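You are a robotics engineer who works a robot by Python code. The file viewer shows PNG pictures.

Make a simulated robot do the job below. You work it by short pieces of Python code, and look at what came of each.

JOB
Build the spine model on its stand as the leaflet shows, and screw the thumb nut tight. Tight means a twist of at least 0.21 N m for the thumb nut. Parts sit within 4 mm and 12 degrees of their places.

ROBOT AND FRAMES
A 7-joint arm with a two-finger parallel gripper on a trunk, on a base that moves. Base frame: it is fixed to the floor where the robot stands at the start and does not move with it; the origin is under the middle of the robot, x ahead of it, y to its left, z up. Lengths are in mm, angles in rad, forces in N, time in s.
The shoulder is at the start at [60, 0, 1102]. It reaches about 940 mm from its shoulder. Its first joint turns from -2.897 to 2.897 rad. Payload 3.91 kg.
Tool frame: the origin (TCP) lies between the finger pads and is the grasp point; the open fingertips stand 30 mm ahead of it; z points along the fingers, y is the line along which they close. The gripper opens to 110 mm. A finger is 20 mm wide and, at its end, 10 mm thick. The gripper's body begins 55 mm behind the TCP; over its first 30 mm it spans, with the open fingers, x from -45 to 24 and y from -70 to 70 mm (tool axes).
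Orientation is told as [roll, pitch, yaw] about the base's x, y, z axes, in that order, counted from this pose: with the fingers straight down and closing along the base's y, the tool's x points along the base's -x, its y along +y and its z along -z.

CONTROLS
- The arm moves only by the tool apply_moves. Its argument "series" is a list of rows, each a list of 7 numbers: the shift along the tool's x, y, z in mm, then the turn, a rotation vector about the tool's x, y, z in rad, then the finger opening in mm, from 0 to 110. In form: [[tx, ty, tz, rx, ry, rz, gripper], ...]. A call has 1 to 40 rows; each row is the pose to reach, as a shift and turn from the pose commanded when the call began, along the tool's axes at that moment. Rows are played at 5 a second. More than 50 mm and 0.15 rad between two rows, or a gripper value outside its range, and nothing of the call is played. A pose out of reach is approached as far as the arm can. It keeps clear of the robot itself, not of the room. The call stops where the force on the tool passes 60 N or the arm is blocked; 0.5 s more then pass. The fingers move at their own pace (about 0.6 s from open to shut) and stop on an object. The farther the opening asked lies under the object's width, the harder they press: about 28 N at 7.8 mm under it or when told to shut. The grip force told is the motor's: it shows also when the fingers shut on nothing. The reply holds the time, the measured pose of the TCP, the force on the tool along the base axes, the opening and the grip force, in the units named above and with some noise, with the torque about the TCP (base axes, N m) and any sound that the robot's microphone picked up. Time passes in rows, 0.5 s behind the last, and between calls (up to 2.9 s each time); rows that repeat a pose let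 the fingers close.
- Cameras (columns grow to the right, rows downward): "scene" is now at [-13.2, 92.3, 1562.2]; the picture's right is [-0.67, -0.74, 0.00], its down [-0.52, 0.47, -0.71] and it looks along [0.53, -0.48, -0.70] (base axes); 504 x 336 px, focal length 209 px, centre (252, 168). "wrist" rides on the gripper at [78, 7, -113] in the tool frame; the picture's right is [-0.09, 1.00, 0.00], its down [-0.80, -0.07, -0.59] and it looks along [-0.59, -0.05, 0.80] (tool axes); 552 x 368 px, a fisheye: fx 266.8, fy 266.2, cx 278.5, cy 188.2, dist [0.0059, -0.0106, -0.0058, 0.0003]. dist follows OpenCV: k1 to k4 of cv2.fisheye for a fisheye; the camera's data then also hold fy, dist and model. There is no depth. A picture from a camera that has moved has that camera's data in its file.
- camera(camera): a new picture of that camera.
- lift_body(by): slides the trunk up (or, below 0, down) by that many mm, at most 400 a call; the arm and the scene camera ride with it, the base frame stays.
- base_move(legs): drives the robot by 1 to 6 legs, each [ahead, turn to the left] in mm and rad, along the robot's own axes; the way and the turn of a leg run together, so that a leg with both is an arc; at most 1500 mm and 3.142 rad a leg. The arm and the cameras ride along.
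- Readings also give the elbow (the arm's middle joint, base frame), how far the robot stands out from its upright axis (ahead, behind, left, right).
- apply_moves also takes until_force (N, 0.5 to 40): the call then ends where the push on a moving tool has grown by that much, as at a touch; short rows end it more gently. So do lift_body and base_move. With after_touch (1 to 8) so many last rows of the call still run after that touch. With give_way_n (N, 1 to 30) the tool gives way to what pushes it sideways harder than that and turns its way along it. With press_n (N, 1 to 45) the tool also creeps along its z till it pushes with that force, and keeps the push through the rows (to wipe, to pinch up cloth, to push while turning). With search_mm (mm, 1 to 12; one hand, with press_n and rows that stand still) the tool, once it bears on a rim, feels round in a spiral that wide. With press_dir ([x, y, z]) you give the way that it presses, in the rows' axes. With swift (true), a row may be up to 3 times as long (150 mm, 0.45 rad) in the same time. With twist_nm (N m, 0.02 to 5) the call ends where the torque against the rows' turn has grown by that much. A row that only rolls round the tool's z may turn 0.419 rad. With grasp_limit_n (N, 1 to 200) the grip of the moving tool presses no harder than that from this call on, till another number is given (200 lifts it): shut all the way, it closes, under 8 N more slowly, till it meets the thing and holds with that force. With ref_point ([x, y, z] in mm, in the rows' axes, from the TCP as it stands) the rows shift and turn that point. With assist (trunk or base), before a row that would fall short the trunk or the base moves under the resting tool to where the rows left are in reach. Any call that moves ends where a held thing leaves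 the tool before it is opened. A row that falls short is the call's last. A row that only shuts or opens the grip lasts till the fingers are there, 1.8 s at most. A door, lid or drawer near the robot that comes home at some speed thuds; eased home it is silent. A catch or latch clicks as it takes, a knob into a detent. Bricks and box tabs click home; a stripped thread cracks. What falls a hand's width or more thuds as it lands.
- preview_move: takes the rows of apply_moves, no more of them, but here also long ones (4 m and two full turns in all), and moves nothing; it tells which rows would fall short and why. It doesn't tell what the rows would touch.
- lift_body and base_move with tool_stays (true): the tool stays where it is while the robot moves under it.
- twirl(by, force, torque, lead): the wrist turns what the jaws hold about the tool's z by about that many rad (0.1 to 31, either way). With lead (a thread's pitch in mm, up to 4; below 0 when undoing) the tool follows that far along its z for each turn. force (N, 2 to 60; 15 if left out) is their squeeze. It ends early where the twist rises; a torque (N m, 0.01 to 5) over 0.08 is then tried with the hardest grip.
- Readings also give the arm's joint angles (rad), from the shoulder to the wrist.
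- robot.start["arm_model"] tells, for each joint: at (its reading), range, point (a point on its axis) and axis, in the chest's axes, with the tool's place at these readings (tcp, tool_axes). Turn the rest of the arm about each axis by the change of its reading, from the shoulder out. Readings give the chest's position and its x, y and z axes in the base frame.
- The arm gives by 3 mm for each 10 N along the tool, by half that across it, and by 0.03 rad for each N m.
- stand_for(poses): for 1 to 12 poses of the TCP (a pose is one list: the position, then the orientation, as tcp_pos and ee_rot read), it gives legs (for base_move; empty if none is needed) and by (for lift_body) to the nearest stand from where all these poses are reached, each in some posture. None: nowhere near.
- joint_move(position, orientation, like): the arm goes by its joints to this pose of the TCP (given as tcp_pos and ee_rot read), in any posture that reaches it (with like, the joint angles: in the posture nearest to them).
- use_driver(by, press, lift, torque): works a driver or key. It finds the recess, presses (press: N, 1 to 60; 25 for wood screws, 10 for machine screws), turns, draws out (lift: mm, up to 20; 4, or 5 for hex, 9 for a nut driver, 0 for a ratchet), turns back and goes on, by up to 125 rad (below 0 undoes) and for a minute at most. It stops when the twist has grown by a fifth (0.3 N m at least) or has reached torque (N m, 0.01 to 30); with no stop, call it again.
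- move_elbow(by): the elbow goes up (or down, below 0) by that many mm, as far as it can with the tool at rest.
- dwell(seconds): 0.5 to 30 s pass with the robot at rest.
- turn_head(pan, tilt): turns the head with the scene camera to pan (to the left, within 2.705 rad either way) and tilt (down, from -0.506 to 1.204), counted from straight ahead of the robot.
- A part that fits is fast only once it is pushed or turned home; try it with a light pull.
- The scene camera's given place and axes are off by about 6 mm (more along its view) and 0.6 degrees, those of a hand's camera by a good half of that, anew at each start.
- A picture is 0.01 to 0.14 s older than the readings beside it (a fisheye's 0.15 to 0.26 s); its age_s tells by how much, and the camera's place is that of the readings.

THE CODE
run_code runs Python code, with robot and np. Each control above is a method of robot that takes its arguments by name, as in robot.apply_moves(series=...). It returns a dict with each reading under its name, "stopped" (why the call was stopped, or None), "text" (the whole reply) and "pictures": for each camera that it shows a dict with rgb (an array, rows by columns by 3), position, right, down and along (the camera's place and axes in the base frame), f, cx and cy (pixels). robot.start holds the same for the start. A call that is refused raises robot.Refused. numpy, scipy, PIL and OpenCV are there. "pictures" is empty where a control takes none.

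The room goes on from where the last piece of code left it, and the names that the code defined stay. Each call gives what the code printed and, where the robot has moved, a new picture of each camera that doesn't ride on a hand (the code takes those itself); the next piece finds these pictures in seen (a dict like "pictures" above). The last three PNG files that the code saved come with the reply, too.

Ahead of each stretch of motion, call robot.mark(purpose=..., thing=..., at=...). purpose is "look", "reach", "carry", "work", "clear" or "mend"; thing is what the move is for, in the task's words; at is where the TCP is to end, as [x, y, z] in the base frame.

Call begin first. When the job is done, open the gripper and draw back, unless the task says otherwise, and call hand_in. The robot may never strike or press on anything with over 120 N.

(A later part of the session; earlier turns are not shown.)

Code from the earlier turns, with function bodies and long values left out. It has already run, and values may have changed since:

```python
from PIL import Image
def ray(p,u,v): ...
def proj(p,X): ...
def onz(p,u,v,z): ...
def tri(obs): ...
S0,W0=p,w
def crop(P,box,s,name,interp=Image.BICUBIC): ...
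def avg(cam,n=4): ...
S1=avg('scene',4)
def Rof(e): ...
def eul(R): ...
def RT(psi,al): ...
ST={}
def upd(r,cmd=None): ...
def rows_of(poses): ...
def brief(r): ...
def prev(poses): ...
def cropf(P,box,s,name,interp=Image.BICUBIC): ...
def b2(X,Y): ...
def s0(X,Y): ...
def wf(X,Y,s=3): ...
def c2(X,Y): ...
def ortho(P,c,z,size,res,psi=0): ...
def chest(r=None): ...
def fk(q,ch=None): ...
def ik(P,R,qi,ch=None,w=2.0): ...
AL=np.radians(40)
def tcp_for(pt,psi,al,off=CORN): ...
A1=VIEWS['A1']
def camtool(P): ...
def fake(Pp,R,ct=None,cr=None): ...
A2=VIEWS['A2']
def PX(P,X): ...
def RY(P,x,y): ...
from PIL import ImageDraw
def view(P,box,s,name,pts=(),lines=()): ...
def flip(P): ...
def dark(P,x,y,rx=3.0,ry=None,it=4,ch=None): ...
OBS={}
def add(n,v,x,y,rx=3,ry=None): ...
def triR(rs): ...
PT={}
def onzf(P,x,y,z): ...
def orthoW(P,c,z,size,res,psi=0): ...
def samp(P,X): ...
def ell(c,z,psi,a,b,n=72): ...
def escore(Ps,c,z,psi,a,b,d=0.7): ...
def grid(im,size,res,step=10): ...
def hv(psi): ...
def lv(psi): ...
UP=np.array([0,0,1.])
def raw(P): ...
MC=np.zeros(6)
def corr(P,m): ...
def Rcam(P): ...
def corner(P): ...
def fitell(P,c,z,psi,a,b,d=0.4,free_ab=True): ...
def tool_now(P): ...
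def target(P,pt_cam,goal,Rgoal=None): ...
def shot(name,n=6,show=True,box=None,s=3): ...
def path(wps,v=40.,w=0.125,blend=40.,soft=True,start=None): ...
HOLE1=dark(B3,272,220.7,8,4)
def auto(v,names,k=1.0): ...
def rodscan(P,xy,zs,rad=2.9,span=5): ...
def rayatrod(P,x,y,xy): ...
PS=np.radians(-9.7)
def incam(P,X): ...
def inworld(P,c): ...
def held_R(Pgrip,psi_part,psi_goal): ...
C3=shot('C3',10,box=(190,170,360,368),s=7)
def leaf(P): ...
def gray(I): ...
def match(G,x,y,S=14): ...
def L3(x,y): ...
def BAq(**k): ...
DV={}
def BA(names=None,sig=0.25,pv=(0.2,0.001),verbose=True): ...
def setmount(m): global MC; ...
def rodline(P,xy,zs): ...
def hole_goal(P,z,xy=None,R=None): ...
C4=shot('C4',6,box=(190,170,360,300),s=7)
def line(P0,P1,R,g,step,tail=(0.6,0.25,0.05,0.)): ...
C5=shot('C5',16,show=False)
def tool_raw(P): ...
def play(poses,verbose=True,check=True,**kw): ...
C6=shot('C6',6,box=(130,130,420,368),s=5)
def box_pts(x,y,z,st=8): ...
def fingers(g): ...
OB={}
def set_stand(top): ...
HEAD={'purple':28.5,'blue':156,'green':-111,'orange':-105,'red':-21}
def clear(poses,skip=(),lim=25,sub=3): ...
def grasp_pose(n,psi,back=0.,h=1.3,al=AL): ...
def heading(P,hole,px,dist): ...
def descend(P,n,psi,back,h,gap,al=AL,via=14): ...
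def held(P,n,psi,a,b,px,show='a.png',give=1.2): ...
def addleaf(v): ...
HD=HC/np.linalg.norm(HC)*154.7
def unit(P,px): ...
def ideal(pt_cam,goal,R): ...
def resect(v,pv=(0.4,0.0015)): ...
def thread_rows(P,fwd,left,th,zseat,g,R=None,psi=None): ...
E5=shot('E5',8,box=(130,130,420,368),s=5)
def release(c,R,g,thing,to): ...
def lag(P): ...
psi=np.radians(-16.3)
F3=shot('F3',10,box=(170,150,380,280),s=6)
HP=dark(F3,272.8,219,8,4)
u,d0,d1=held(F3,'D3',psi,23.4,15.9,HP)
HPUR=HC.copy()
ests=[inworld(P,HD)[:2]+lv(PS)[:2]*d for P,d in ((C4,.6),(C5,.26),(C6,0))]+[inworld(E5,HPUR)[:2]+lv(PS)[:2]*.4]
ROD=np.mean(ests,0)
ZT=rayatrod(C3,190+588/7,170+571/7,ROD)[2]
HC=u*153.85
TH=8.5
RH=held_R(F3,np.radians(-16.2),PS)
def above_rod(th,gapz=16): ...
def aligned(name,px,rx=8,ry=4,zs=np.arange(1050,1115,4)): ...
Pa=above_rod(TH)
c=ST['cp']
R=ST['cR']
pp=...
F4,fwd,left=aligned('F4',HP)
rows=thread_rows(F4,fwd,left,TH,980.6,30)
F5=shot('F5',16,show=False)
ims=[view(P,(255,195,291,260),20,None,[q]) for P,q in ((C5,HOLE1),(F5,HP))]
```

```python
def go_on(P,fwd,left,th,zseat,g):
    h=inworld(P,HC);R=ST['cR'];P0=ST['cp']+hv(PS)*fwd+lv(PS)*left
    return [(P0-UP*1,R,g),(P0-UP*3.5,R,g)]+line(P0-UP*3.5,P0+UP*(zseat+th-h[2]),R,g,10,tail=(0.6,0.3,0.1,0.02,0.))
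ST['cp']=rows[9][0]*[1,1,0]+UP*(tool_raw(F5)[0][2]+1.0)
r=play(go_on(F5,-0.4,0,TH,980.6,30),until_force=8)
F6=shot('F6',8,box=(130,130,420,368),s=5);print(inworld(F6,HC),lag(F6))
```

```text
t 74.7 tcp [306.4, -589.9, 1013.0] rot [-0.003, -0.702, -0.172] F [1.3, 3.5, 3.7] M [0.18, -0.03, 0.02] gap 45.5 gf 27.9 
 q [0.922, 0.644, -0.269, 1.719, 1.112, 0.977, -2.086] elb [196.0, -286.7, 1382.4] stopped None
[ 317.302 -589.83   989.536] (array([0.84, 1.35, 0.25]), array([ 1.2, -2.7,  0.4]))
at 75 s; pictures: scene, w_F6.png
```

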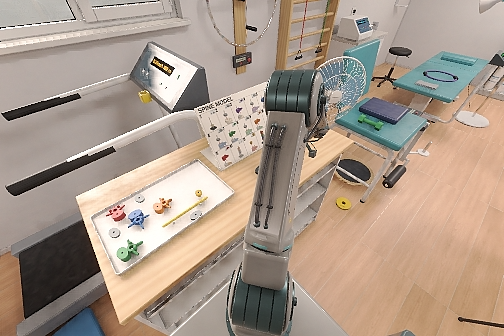

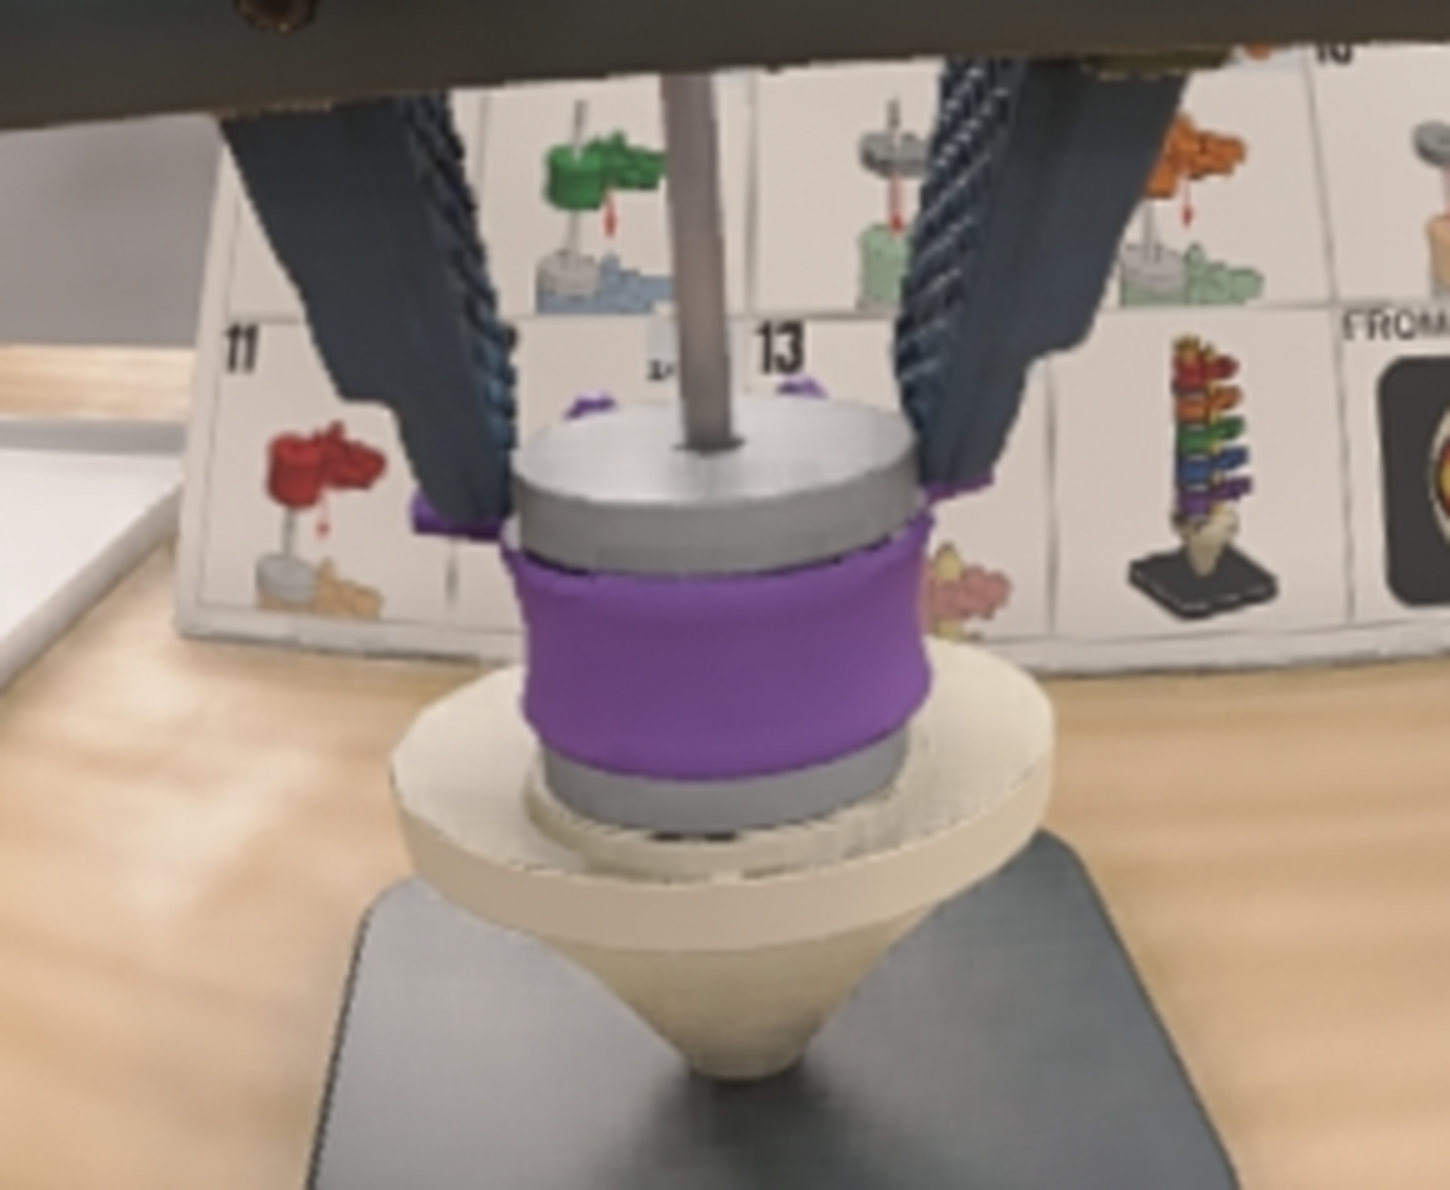

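```python
print('rail end',triR([RY(A1,230/3,108+261/3),RY(A2,298/3,108+188/3),ray(S1,22/3,570/3)]))
set_stand(990)
HEAD.update(blue=157.3,orange=-103.2,red=-19.2)
for n in('blue','green','orange','red'):
    OB[n]=(*PT[n][:2],23,889); OB[n+'_arch']=(*(PT[n][:2]+hv(np.radians(HEAD[n]))[:2]*35),32,897)
c=ST['cp'].copy();R=ST['cR']
psi=np.radians(157.3);Pg,Rg=grasp_pose('blue',psi,1,3.5)
pre=Pg-hv(psi)*18+UP*45
def try_(wps,**k):
    pp=path(wps,**k);print(len(pp));clear(pp,lim=25);prev(pp);return pp
ppA=try_([(c-hv(PS)*52+UP*22,R,60),(np.array([310,-470,1050]),RT(0.1,AL),60),(np.array([480,-330,1040]),RT(1.0,AL),62),(np.array([640,-200,1000]),RT(2.0,AL),62),(pre,Rg,62)],v=42,w=0.135,blend=40,start=(c,R,60))
```

```text
rail end (array([1072.015,   37.317,  986.919]), array([ 2.835,  7.513, 10.27 ]))
29
close: {('body', 'rod'): (16.3, 0), ('fing', 'rod'): (16.9, 0), ('fing', 'stack'): (0.0, 0), ('fing', 'arches'): (14.4, 0), ('fing', 'red'): (22.8, 27)}
every row is in reach
at 75 s; pictures: scene
```

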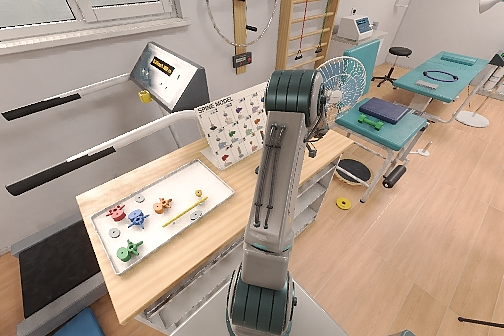

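```python
ext=ppA[:-3]+[(Pg+UP*20,Rg,62),(Pg,Rg,62),(Pg-UP*3,Rg,62)]
t=prev(ext)['text'];clear(ext,skip=('blue','blue_arch','rod','stack','arches'))
if 'every row' in t:
    release(c,R,60,'second disc',c-hv(PS)*52+UP*22)
    robot.mark(purpose='reach',thing='blue vertebra',at=Pg.round().tolist())
    r=play(ppA)
    G1=shot('G1',8)
```

```text
every row is in reach
close: {('fing', 'red'): (0.3, 28), ('fing', 'orange'): (12.2, 28), ('fing', 'floor'): (1.1, 28), ('fing', 'D5'): (19.9, 28), ('fing', 'red_arch'): (13.5, 28), ('body', 'red_arch'): (23.4, 28)}
t 81.7 tcp [719.8, -127.0, 939.7] rot [-0.005, -0.701, 2.748] F [0.4, -0.2, 0.4] M [0.02, 0.0, 0.0] gap 61.6 gf 0.0 
 q [-0.113, 1.288, 0.241, 0.625, -0.054, 1.923, -2.864] elb [503.0, -130.2, 1175.9] stopped None
at 82 s; pictures: scene, w_G1.png
```

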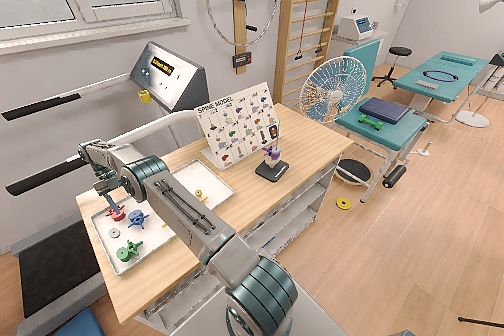

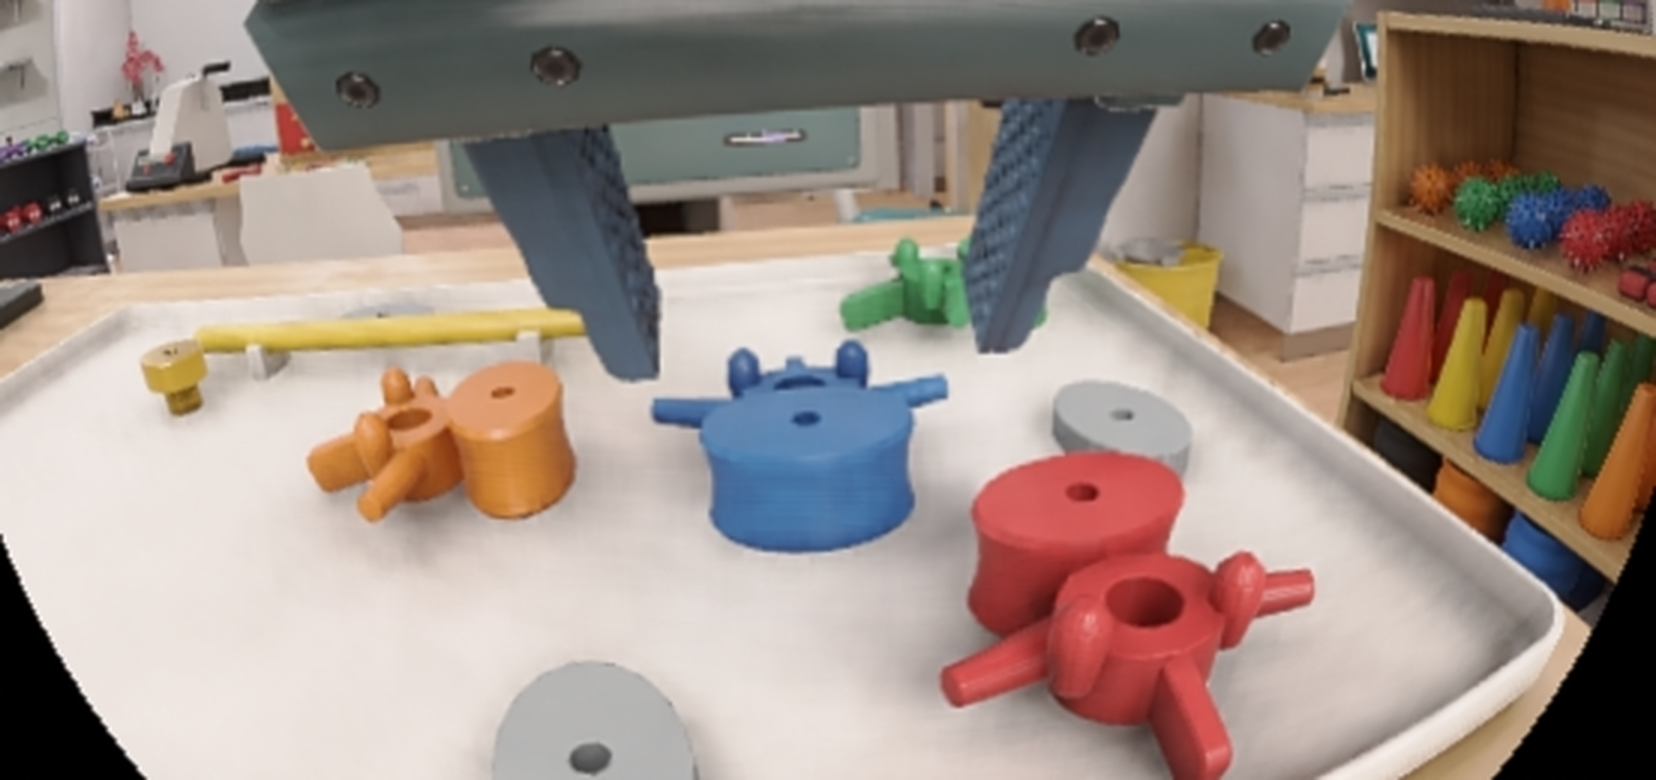

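```python
add('blue','G1',806/3,108+418/3,7,3.8);add('red','G1',1081/3,108+491/3,8,4.5);add('orange','G1',502/3,108+393/3,6,3);add('D5','G1',1121/3,108+414/3,5.5,2.8);add('D4','G1',590/3,108+758/3,0);add('nut','G1',170/3,108+352/3,0)
m,X=BA(pv=(0.6,0.0015));setmount(m);PT.update(X)
for n,a,ab in(('D5',83,(23.4,15.8)),('orange',-103,(22,15.5)),('blue',157,(24,17)),('red',-19,(20.5,15))):
    e=fitell(G1,PT[n],PT[n][2],np.radians(a),*ab);print(n,np.degrees(e[0]).round(1),e[1].round(2),e[2].round(2),(e[3]-PT[n][:2]).round(2))
print('blue spine',heading(G1,PT['blue'],(794.5/3,108+359/3),55))
print(corner(G1),lag(G1))
Xf=Pg+fingers(60)@Rg.T;Xr=ell(PT['red'],888,np.radians(-19),20.5,15.3)[0]
print('finger to red rim',np.linalg.norm(Xf[:,None]-Xr[None],axis=2).min())
view(G1,(200,200,340,310),10,'a.png',[OBS['blue']['G1']])
```

```text
mount [-0.423  0.208  1.092] [-0.159  0.017  0.   ] sd [0.513 1.967 0.75 ] [0.061 0.079 0.065]
A1 [-0.66 -0.21 -0.92] [ 0.06  0.09 -0.06] max res 0.41
A2 [-0.27 -0.03 -0.99] [ 0.09  0.18 -0.09] max res 0.34
B1 [-0.82 -0.61 -0.08] [-0.11  0.24 -0.09] max res 0.51
B2 [-0.9   0.89 -0.28] [-0.05  0.02 -0.12] max res 0.02
B3 [ 0.8  -0.02 -0.26] [ 0.   -0.05 -0.  ] max res 0.32
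C1 [0.53 0.06 0.29] [-0.    0.    0.05] max res 0.27
C2 [-0.01 -0.34  1.05] [0.03 0.02 0.11] max res 0.39
C3 [ 0.25 -0.06  0.75] [-0.03  0.09 -0.04] max res 0.21
C4 [-0.42 -0.1  -0.01] [ 0.01 -0.06  0.02] max res 0.74
C5 [-0.61 -0.14 -0.  ] [ 0.09 -0.01 -0.07] max res 0.2
C6 [-0.11  0.06  0.03] [-0.02 -0.    0.01] max res 0.49
E1 [-0.56 -0.67  0.37] [0.01 0.04 0.01] max res 0.41
E2 [0.16 0.31 0.01] [-0.01  0.01  0.  ] max res 0.03
E4 [ 0.03 -0.04  0.26] [ 0.    0.03 -0.05] max res 0.26
F1 [-0.16 -0.19 -0.14] [-0.01  0.02 -0.04] max res 0.12
F4 [ 0.08  0.32 -0.85] [-0.03 -0.01 -0.01] max res 0.18
F5 [ 0.36  0.42 -1.1 ] [-0.01  0.01 -0.02] max res 0.23
G1 [ 0.03  0.33 -0.2 ] [-0.03 -0.31  0.12] max res 0.2
W2 [-0.83 -0.13  0.13] [ 0.23 -0.02  0.16] max res 0.4
D1 [ 469.996 -366.007  871.059] 5
D2 [ 492.01  -225.264  871.088] 8
D3 [ 709.469 -277.844  871.07 ] 8
D4 [ 750.427 -185.28   871.107] 5
D5 [710.902 -33.144 871.078] 4
purple [ 593.248 -367.433  888.066] 7
blue [ 690.309 -117.096  888.186] 6
orange [ 638.46  -181.089  888.21 ] 7
green [605.979   5.068 889.525] 4
red [749.031 -87.255 888.18 ] 4
nut [ 540.056 -311.184  885.422] 7
lfL [ 535.946 -472.895  861.291] 2
rodbase [ 316.774 -590.732  946.636] 2
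sachole [ 344.721 -595.646  941.905] 2
D5 82.6 23.56 16.1 [-0.6 -0.5]
orange -103.9 21.65 15.6 [0.26 0.31]
blue 157.9 24.49 16.66 [ 0.04 -0.01]
red -19.7 20.99 14.66 [ 0.01 -0.26]
blue spine (np.float64(158.2458220041171), array([639.237, -96.717, 879.441]))
[ 709.653 -122.115  909.937] (array([ 0.99,  0.1 , -1.81]), array([2.9, 0.7, 1.9]))
finger to red rim 6.282220082744162
at 82 s; pictures: a.png
```

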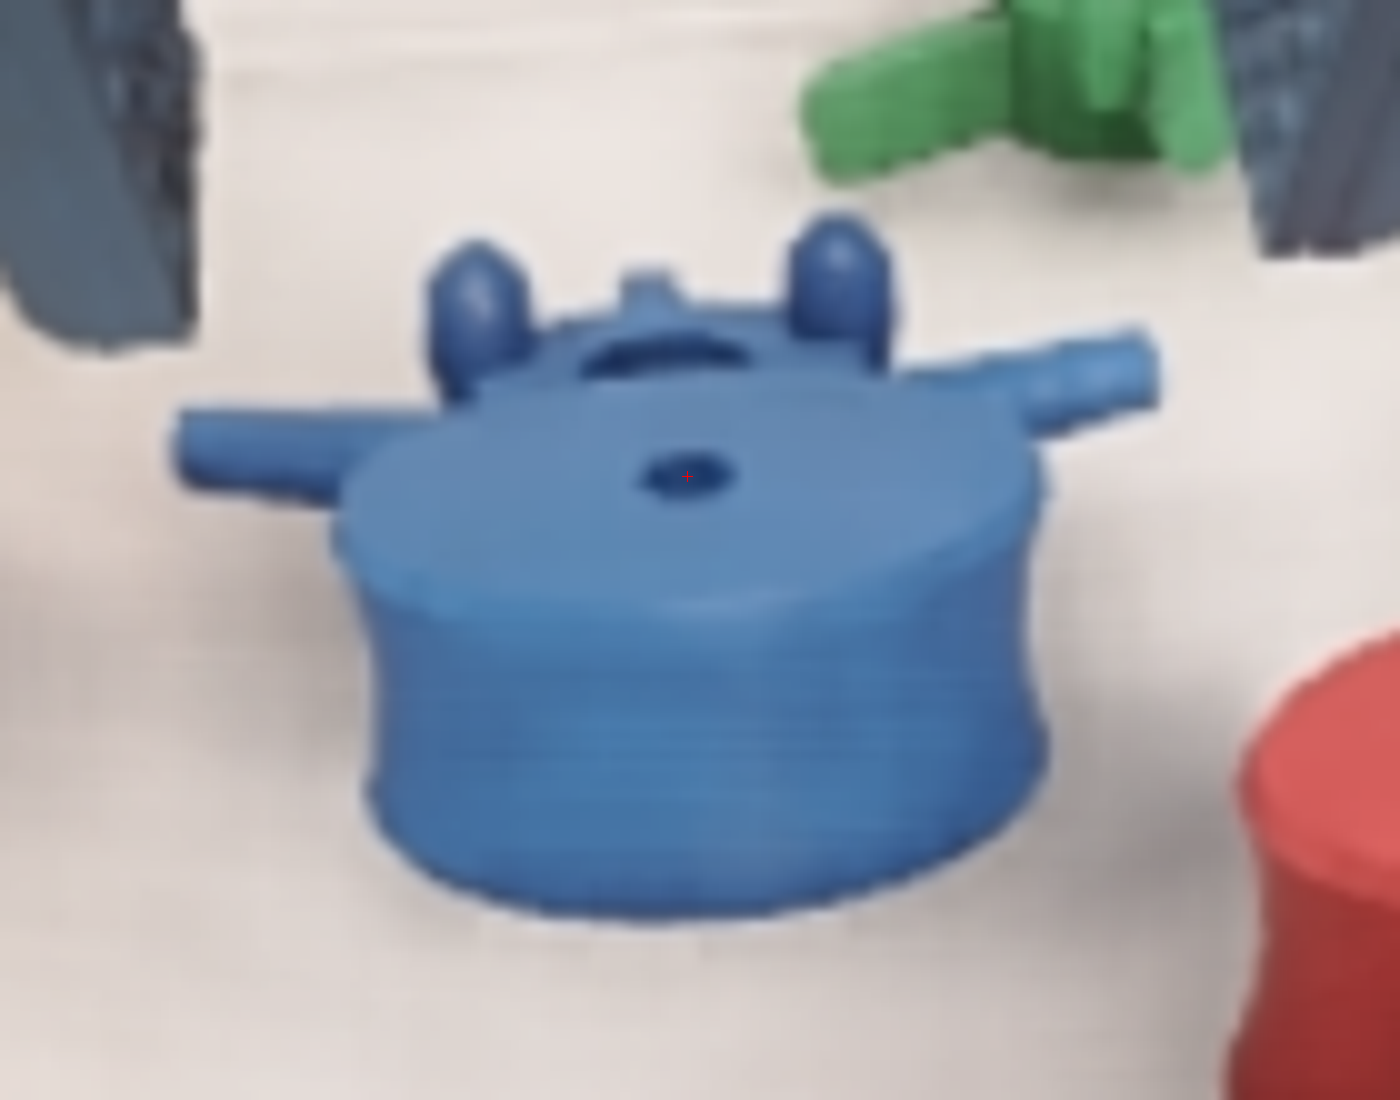

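```python
psi=np.radians(158.0)
pp,Pg,Rg=descend(G1,'blue',psi,0.5,3.5,60,via=20)
r=play(pp,until_force=4)
G2=shot('G2',6,show=False);DV['G2']=DV['G1'];setmount(MC);print(corner(G2),lag(G2))
q=PX(G2,PT['blue']);q2=dark(G2,*q,8,3);print(q,q2)
view(G2,(130,130,480,330),4,'a.png',[q])
if not r['stopped'] and np.abs(q2-[270.7,191]).max()<6:
    r=play([(Pg,Rg,33.)]*2)
    G3=shot('G3',10,box=(170,150,380,280),s=6);DV['G3']=DV['G1'];setmount(MC)
    HP=dark(G3,270.7,q2[1],8,3);print(HP,corner(G3))
    u,d0,d1=held(G3,'blue',psi,24.2,17,HP,'b.png')
```

```text
t 84.4 tcp [701.3, -123.1, 895.3] rot [0.008, -0.695, 2.75] F [-0.7, 0.0, -0.1] M [0.0, 0.03, 0.02] gap 60.6 gf 0.0 
 q [-0.098, 1.257, 0.241, 0.824, -0.068, 1.754, -2.869] elb [496.6, -134.0, 1185.3] stopped None
[ 691.592 -117.847  865.889] (array([ 1.8 , -0.42, -1.9 ]), array([-1.6,  1.1, -7.9]))
[271.059 193.348] [271.791 194.488]
t 85.2 tcp [701.6, -123.0, 895.3] rot [0.006, -0.694, 2.755] F [-0.6, 0.8, 0.2] M [-0.01, 0.0, 0.01] gap 47.2 gf 28.1 
 q [-0.098, 1.258, 0.241, 0.82, -0.07, 1.756, -2.873] elb [499.6, -131.4, 1184.4] stopped None
[271.588 193.487] [ 690.767 -118.259  865.362]
by place 150.05 z 887.73 | by width 151.59 fit 158.2 23.95 17.86 [-0.69 -0.33]
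at 85 s; pictures: scene, a.png, w_G3.png, b.png
```

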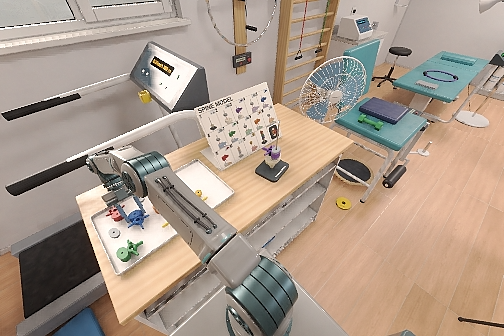

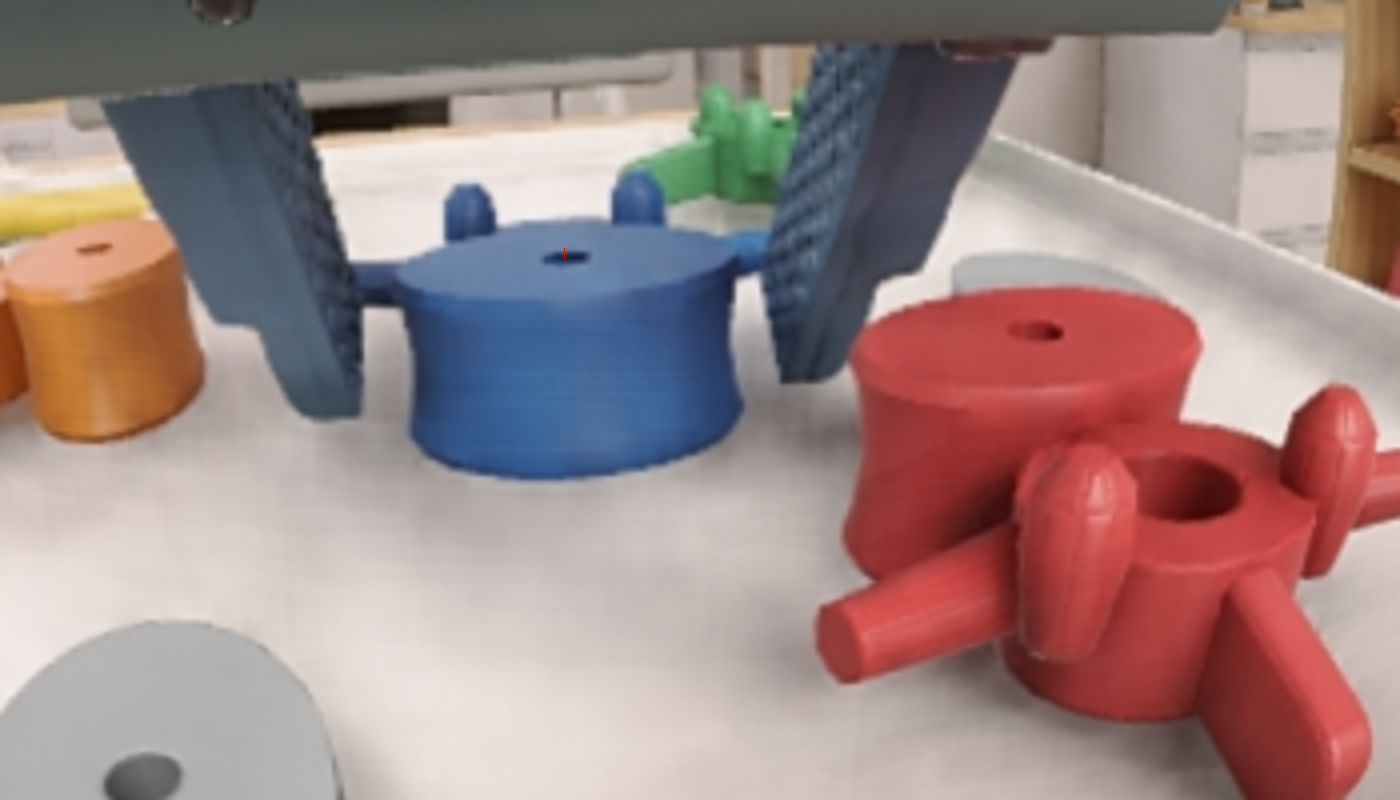

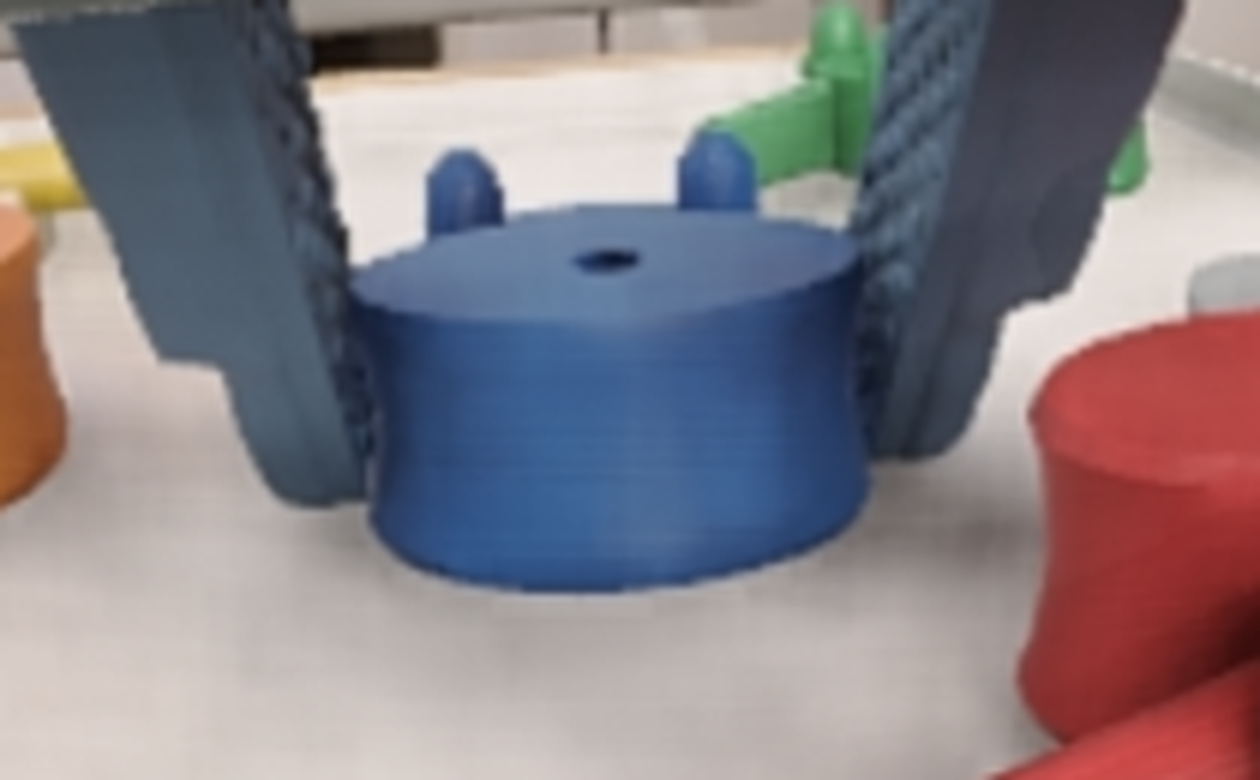

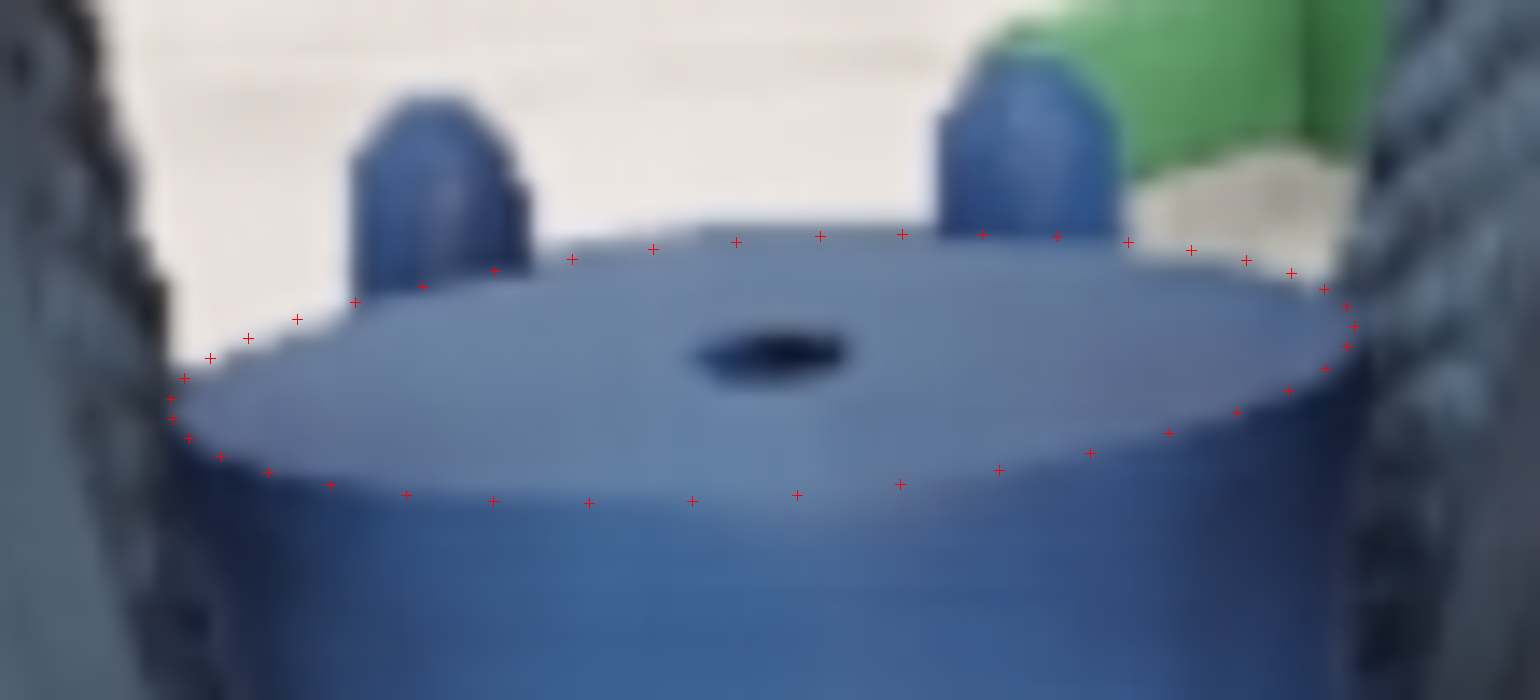

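```python
def rod_est():
    ests=[inworld(P,hc)[:2]+lv(PS)[:2]*d for P,hc,d in RODOBS];print(np.round(ests,2).tolist());return np.mean(ests,0)
HD2=HC.copy()
RODOBS=[(C4,HD,.6),(C5,HD,.13),(C6,HD,0),(F5,HD2,-.07)]
ROD=rod_est();ZT=rayatrod(C3,190+588/7,170+571/7,ROD)[2];print(ROD,ZT)
HP=np.array([270.75,193.55]);HC=unit(G3,HP)*150.1;TH=25.6
ph=eul(tool_now(G3)[1])[2];print(np.degrees(ph))
RH=held_R(G3,ph-np.radians(1.0),PS)
Pa=above_rod(TH)
OB.pop('blue');OB.pop('blue_arch');set_stand(990)
c=ST['cp'];R=ST['cR']
pp=path([(c+UP*55+hv(psi)*5,R,33),(np.array([620,-210,1030]),RT(2.0,AL),33),(np.array([470,-350,1130]),RT(0.9,AL),33),(Pa+UP*14+lv(PS)*70,RH,33),(Pa,RH,33)],v=42,w=0.135,blend=35)
clear(pp);print(len(pp))
robot.mark(purpose='carry',thing='blue vertebra',at=(Pa-UP*162).round().tolist())
r=play(pp)
G4,fwd,left=aligned('G4',dark(G3,*HP,8,3),8,3)
```

```text
[[317.19, -590.67], [316.42, -590.78], [316.85, -590.24], [316.48, -591.08]]
[ 316.735 -590.694] 1135.6555839780212
157.5724633887714
close: {('fing', 'orange'): (20.7, 0), ('fing', 'red'): (9.4, 0), ('fing', 'red_arch'): (23.8, 0), ('fing', 'floor'): (12.1, 0)}
29
t 91.1 tcp [304.5, -590.0, 1185.3] rot [0.007, -0.698, -0.157] F [-0.7, -0.1, -0.8] M [-0.04, 0.02, -0.03] gap 47.2 gf 28.0 
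 q [0.873, 0.449, -0.349, 1.501, 0.901, 1.248, -1.73] elb [185.0, -230.5, 1429.6] stopped None
G4 68
G4 dv [ 0.06 -0.54 -0.06] [0.15 0.02 0.01]
hole [ 315.855 -590.976 1178.659] rod is ahead by 0.82, left by 0.20 (stored place: 0.43) hole px moved [-0.345 -0.031] lag (array([0.45, 0.15, 0.13]), array([ 2.2, -2.4, -1.3]))
at 91 s; pictures: scene, w_G4.png
```

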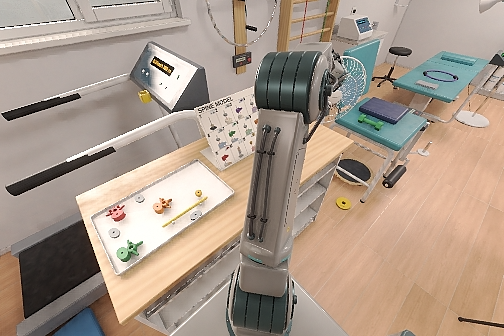

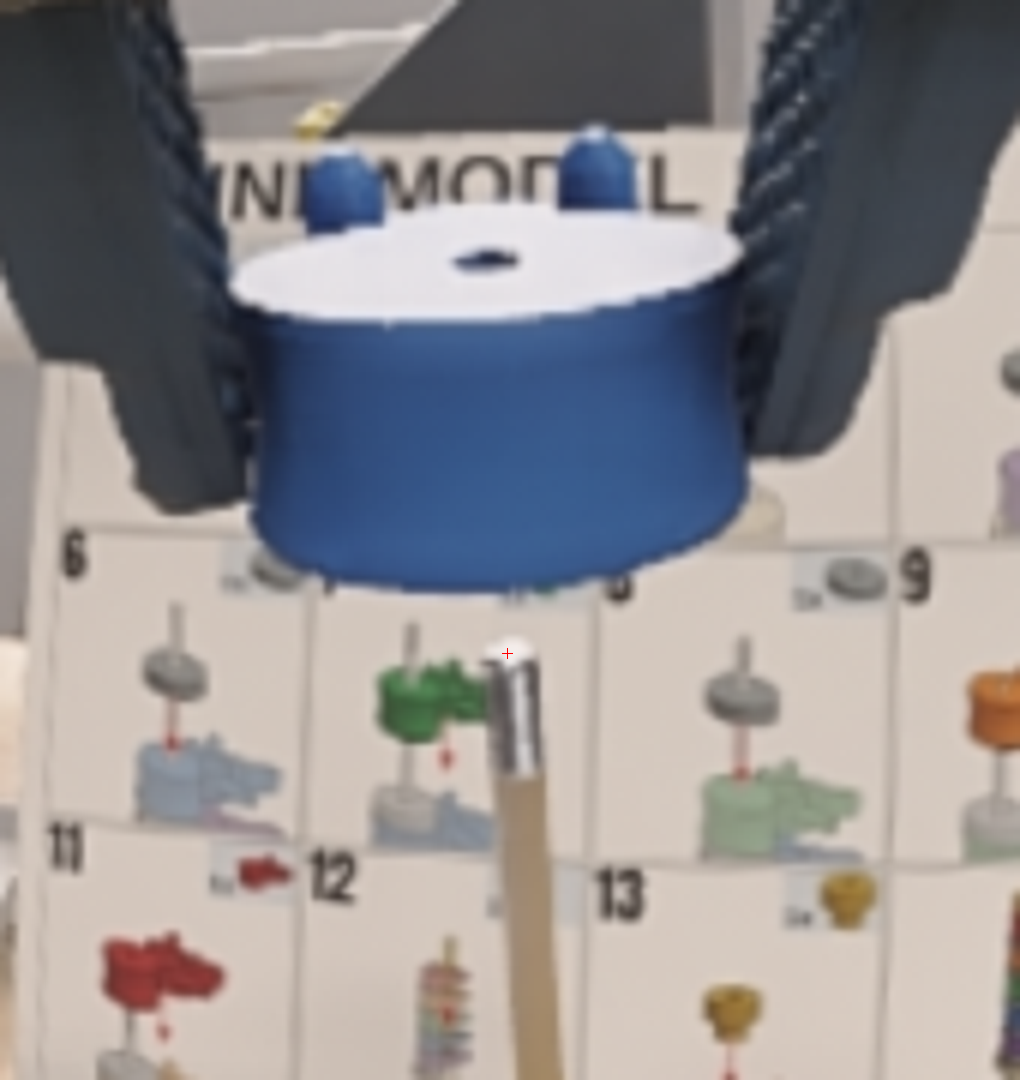

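```python
def thread_rows(P,fwd,left,th,zseat,g,drift=0.005):
    h=inworld(P,HC);R=ST['cR']
    base=ST['cp']+hv(PS)*fwd+lv(PS)*left
    z=lambda zb: base+UP*(zb+th-h[2])+lv(PS)*drift*max(0,ZT-zb)
    rows=[(ST['cp']*.35+z(ZT+5)*.65,R,g),(z(ZT+5),R,g)]+[(z(ZT+d),R,g) for d in(2.5,0.5,-1.5,-4.5,-8.5,-12,-14,-15.5,-17.5,-21)]
    return rows+line(z(ZT-21),z(zseat),R,g,10,tail=(0.6,0.3,0.1,0.02,0.))
rows=thread_rows(G4,0.3,0.2,TH,989.2+0.8,33)
r=play(rows,until_force=8)
G5=shot('G5',8,box=(130,130,420,368),s=5);print(inworld(G5,HC),lag(G5))
```

```text
t 99.5 tcp [305.6, -590.2, 1023.8] rot [0.006, -0.701, -0.154] F [1.1, 0.3, 2.9] M [-0.05, 0.04, 0.03] gap 47.2 gf 28.1 
 q [0.935, 0.63, -0.255, 1.7, 1.07, 1.0, -2.058] elb [192.3, -286.4, 1386.1] stopped None
[ 316.276 -591.374 1016.362] (array([ 0.14, -0.87, -0.  ]), array([ 0.6, -4.4, -2.1]))
at 99 s; pictures: scene, w_G5.png
```

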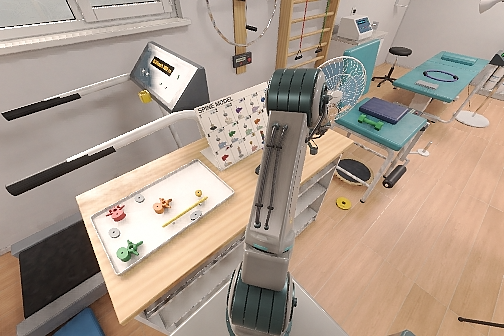

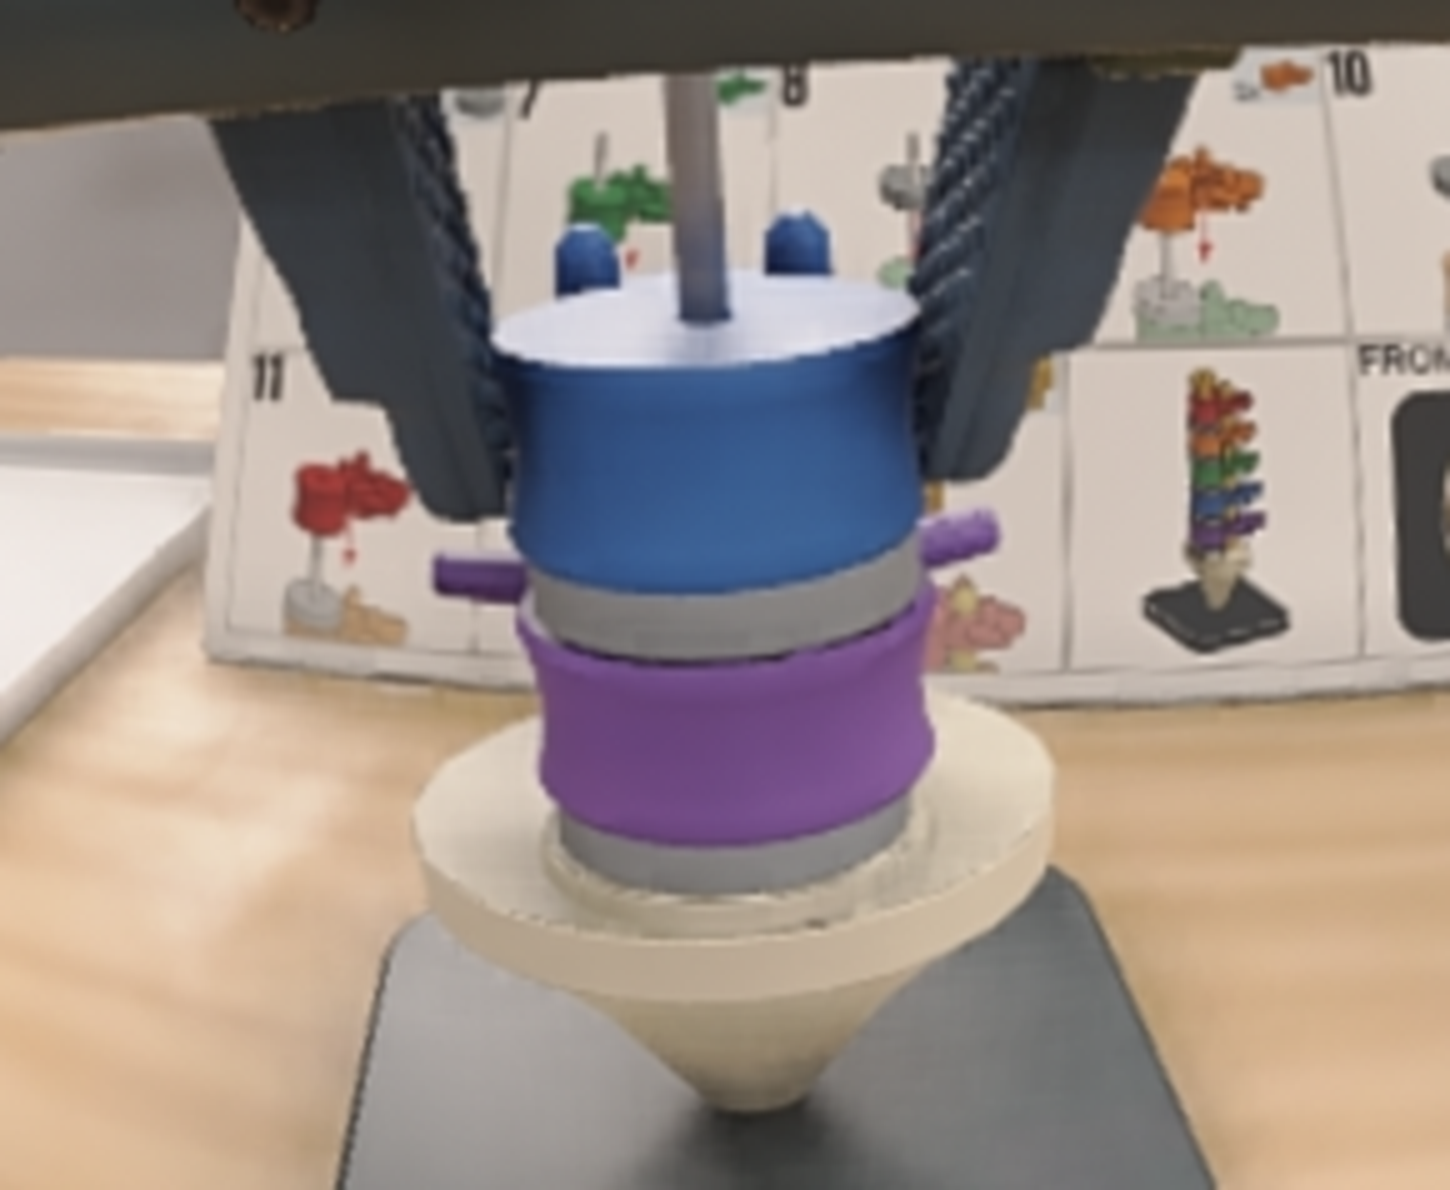

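```python
set_stand(1017)
c=ST['cp'].copy();R=ST['cR']
psi=np.radians(82.6);Pg,Rg=grasp_pose('D5',psi,0,2)
pre=Pg-hv(psi)*10+UP*34
pp=try_([(c-hv(PS)*52+UP*22,R,60),(np.array([315,-470,1070]),RT(0.05,AL),58),(np.array([500,-290,1040]),RT(0.8,AL),57),(Pg-hv(psi)*50+UP*75,Rg,57),(pre,Rg,57)],v=44,w=0.135,blend=40,start=(c,R,60))
ext=pp[:-3]+[(Pg+UP*20,Rg,57),(Pg,Rg,57)];t=prev(ext)['text'];clear(ext,skip=('D5','rod','stack','arches'))
Xf=Pg+fingers(57)@Rg.T;print('finger to red rim',np.linalg.norm(Xf[:,None]-Xr[None],axis=2).min())
```

```text
23
close: {('body', 'rod'): (17.1, 0), ('fing', 'rod'): (16.2, 2), ('fing', 'stack'): (0.0, 0), ('fing', 'arches'): (15.9, 0), ('fing', 'red'): (18.8, 19), ('fing', 'red_arch'): (21.7, 22)}
every row is in reach
every row is in reach
close: {('fing', 'red'): (4.8, 21), ('fing', 'red_arch'): (9.7, 21), ('fing', 'floor'): (2.6, 21), ('cam', 'orange_arch'): (13.5, 21), ('cam', 'orange'): (15.3, 21), ('body', 'red_arch'): (24.9, 21)}
finger to red rim 8.192767199245807
at 99 s; pictures: scene
```

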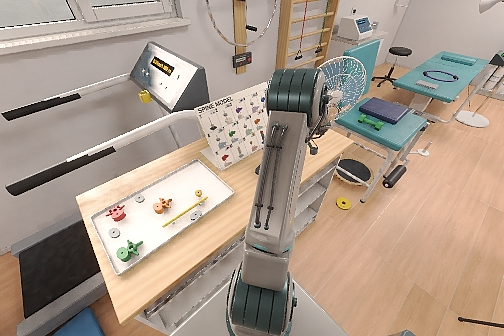

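```python
p_,R_=tool_raw(W0)
im=Image.fromarray(S0['rgb'][100:200,320:430]).resize((1320,1200),Image.BICUBIC);d=ImageDraw.Draw(im)
import itertools
cs=np.array(list(itertools.product((60,105),(-18,32),(-145,-100))));uv=(proj(S0,p_+cs@R_.T)-[320,100])*12
for i in range(8):
    for j in range(i):
        if (cs[i]!=cs[j]).sum()==1: d.line([*uv[i],*uv[j]],fill='red')
q=(proj(S0,W0['position'])-[320,100])*12;d.ellipse([q[0]-4,q[1]-4,q[0]+4,q[1]+4],fill='yellow')
im.save('a.png')
```

```text
at 99 s; pictures: a.png
```

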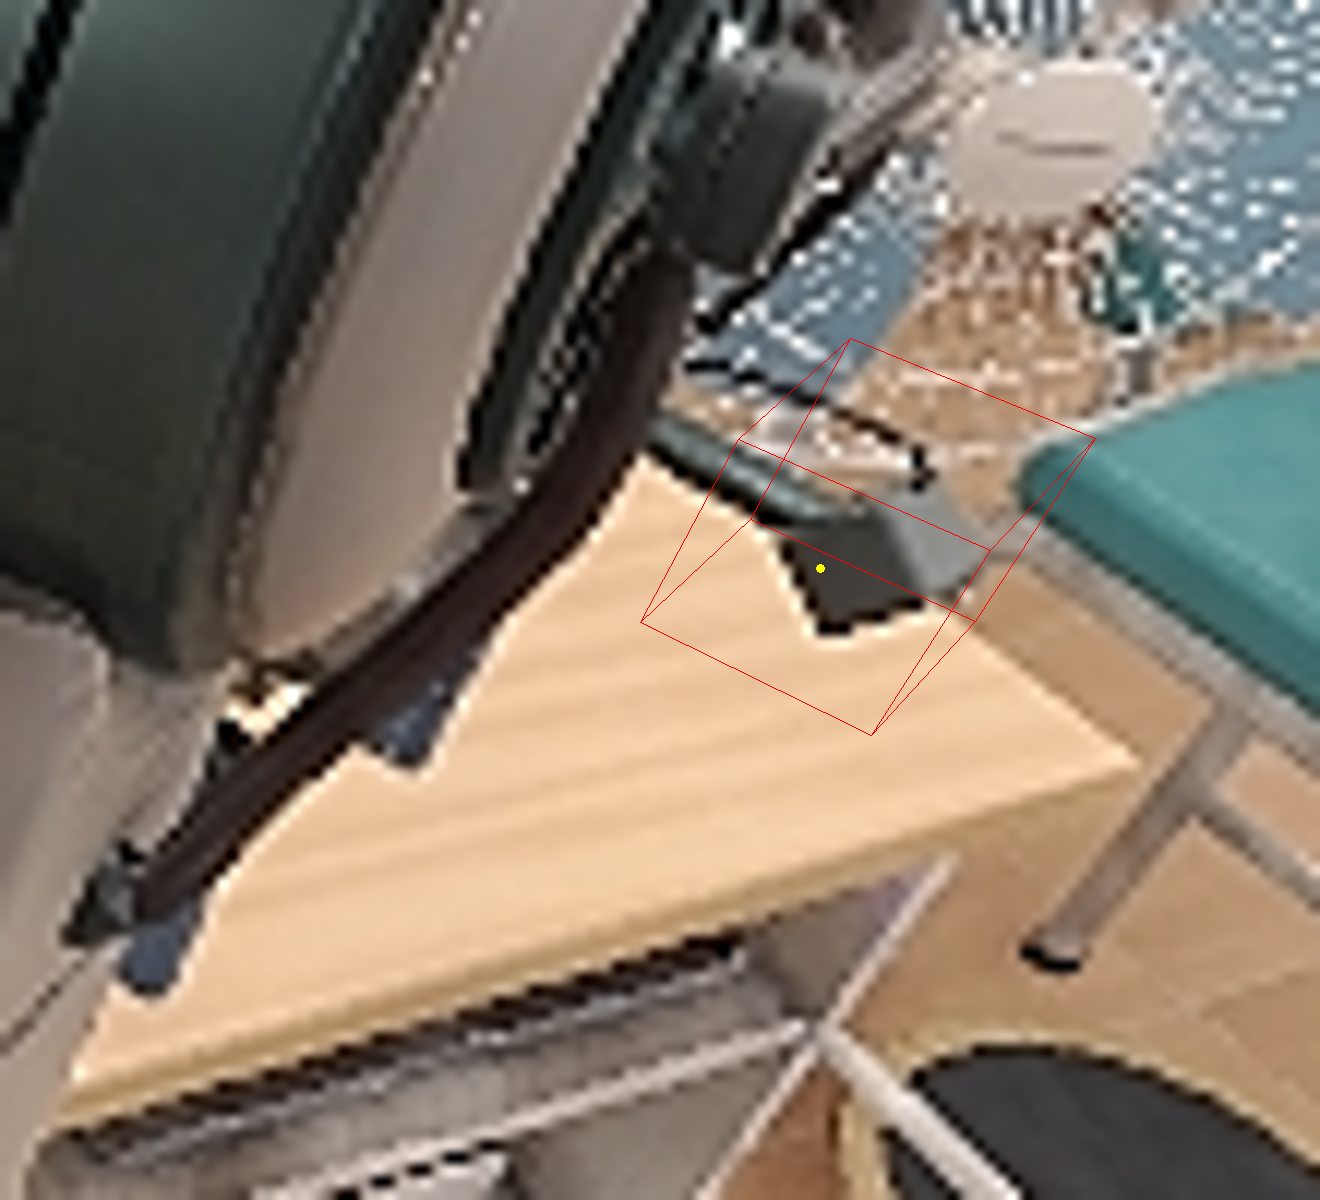

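```python
release(c,R,60,'blue vertebra',c-hv(PS)*52+UP*22)
robot.mark(purpose='reach',thing='third disc',at=Pg.round().tolist())
r=play(pp)
H1=shot('H1',8)
print([(n,PX(H1,PT[n]).round(1)) for n in('D5','red','green')])
```

```text
t 104.8 tcp [711.1, -52.2, 926.9] rot [0.0, -0.701, 1.438] F [0.4, 0.4, 0.2] M [0.0, 0.01, -0.02] gap 57.9 gf 0.0 
 q [0.016, 0.876, 0.209, 1.55, 0.677, 0.944, -2.159] elb [431.7, -152.5, 1317.3] stopped None
[('D5', array([270.4, 262.1])), ('red', array([366.4, 272. ])), ('green', array([125.8, 229.3]))]
at 105 s; pictures: scene, w_H1.png
```

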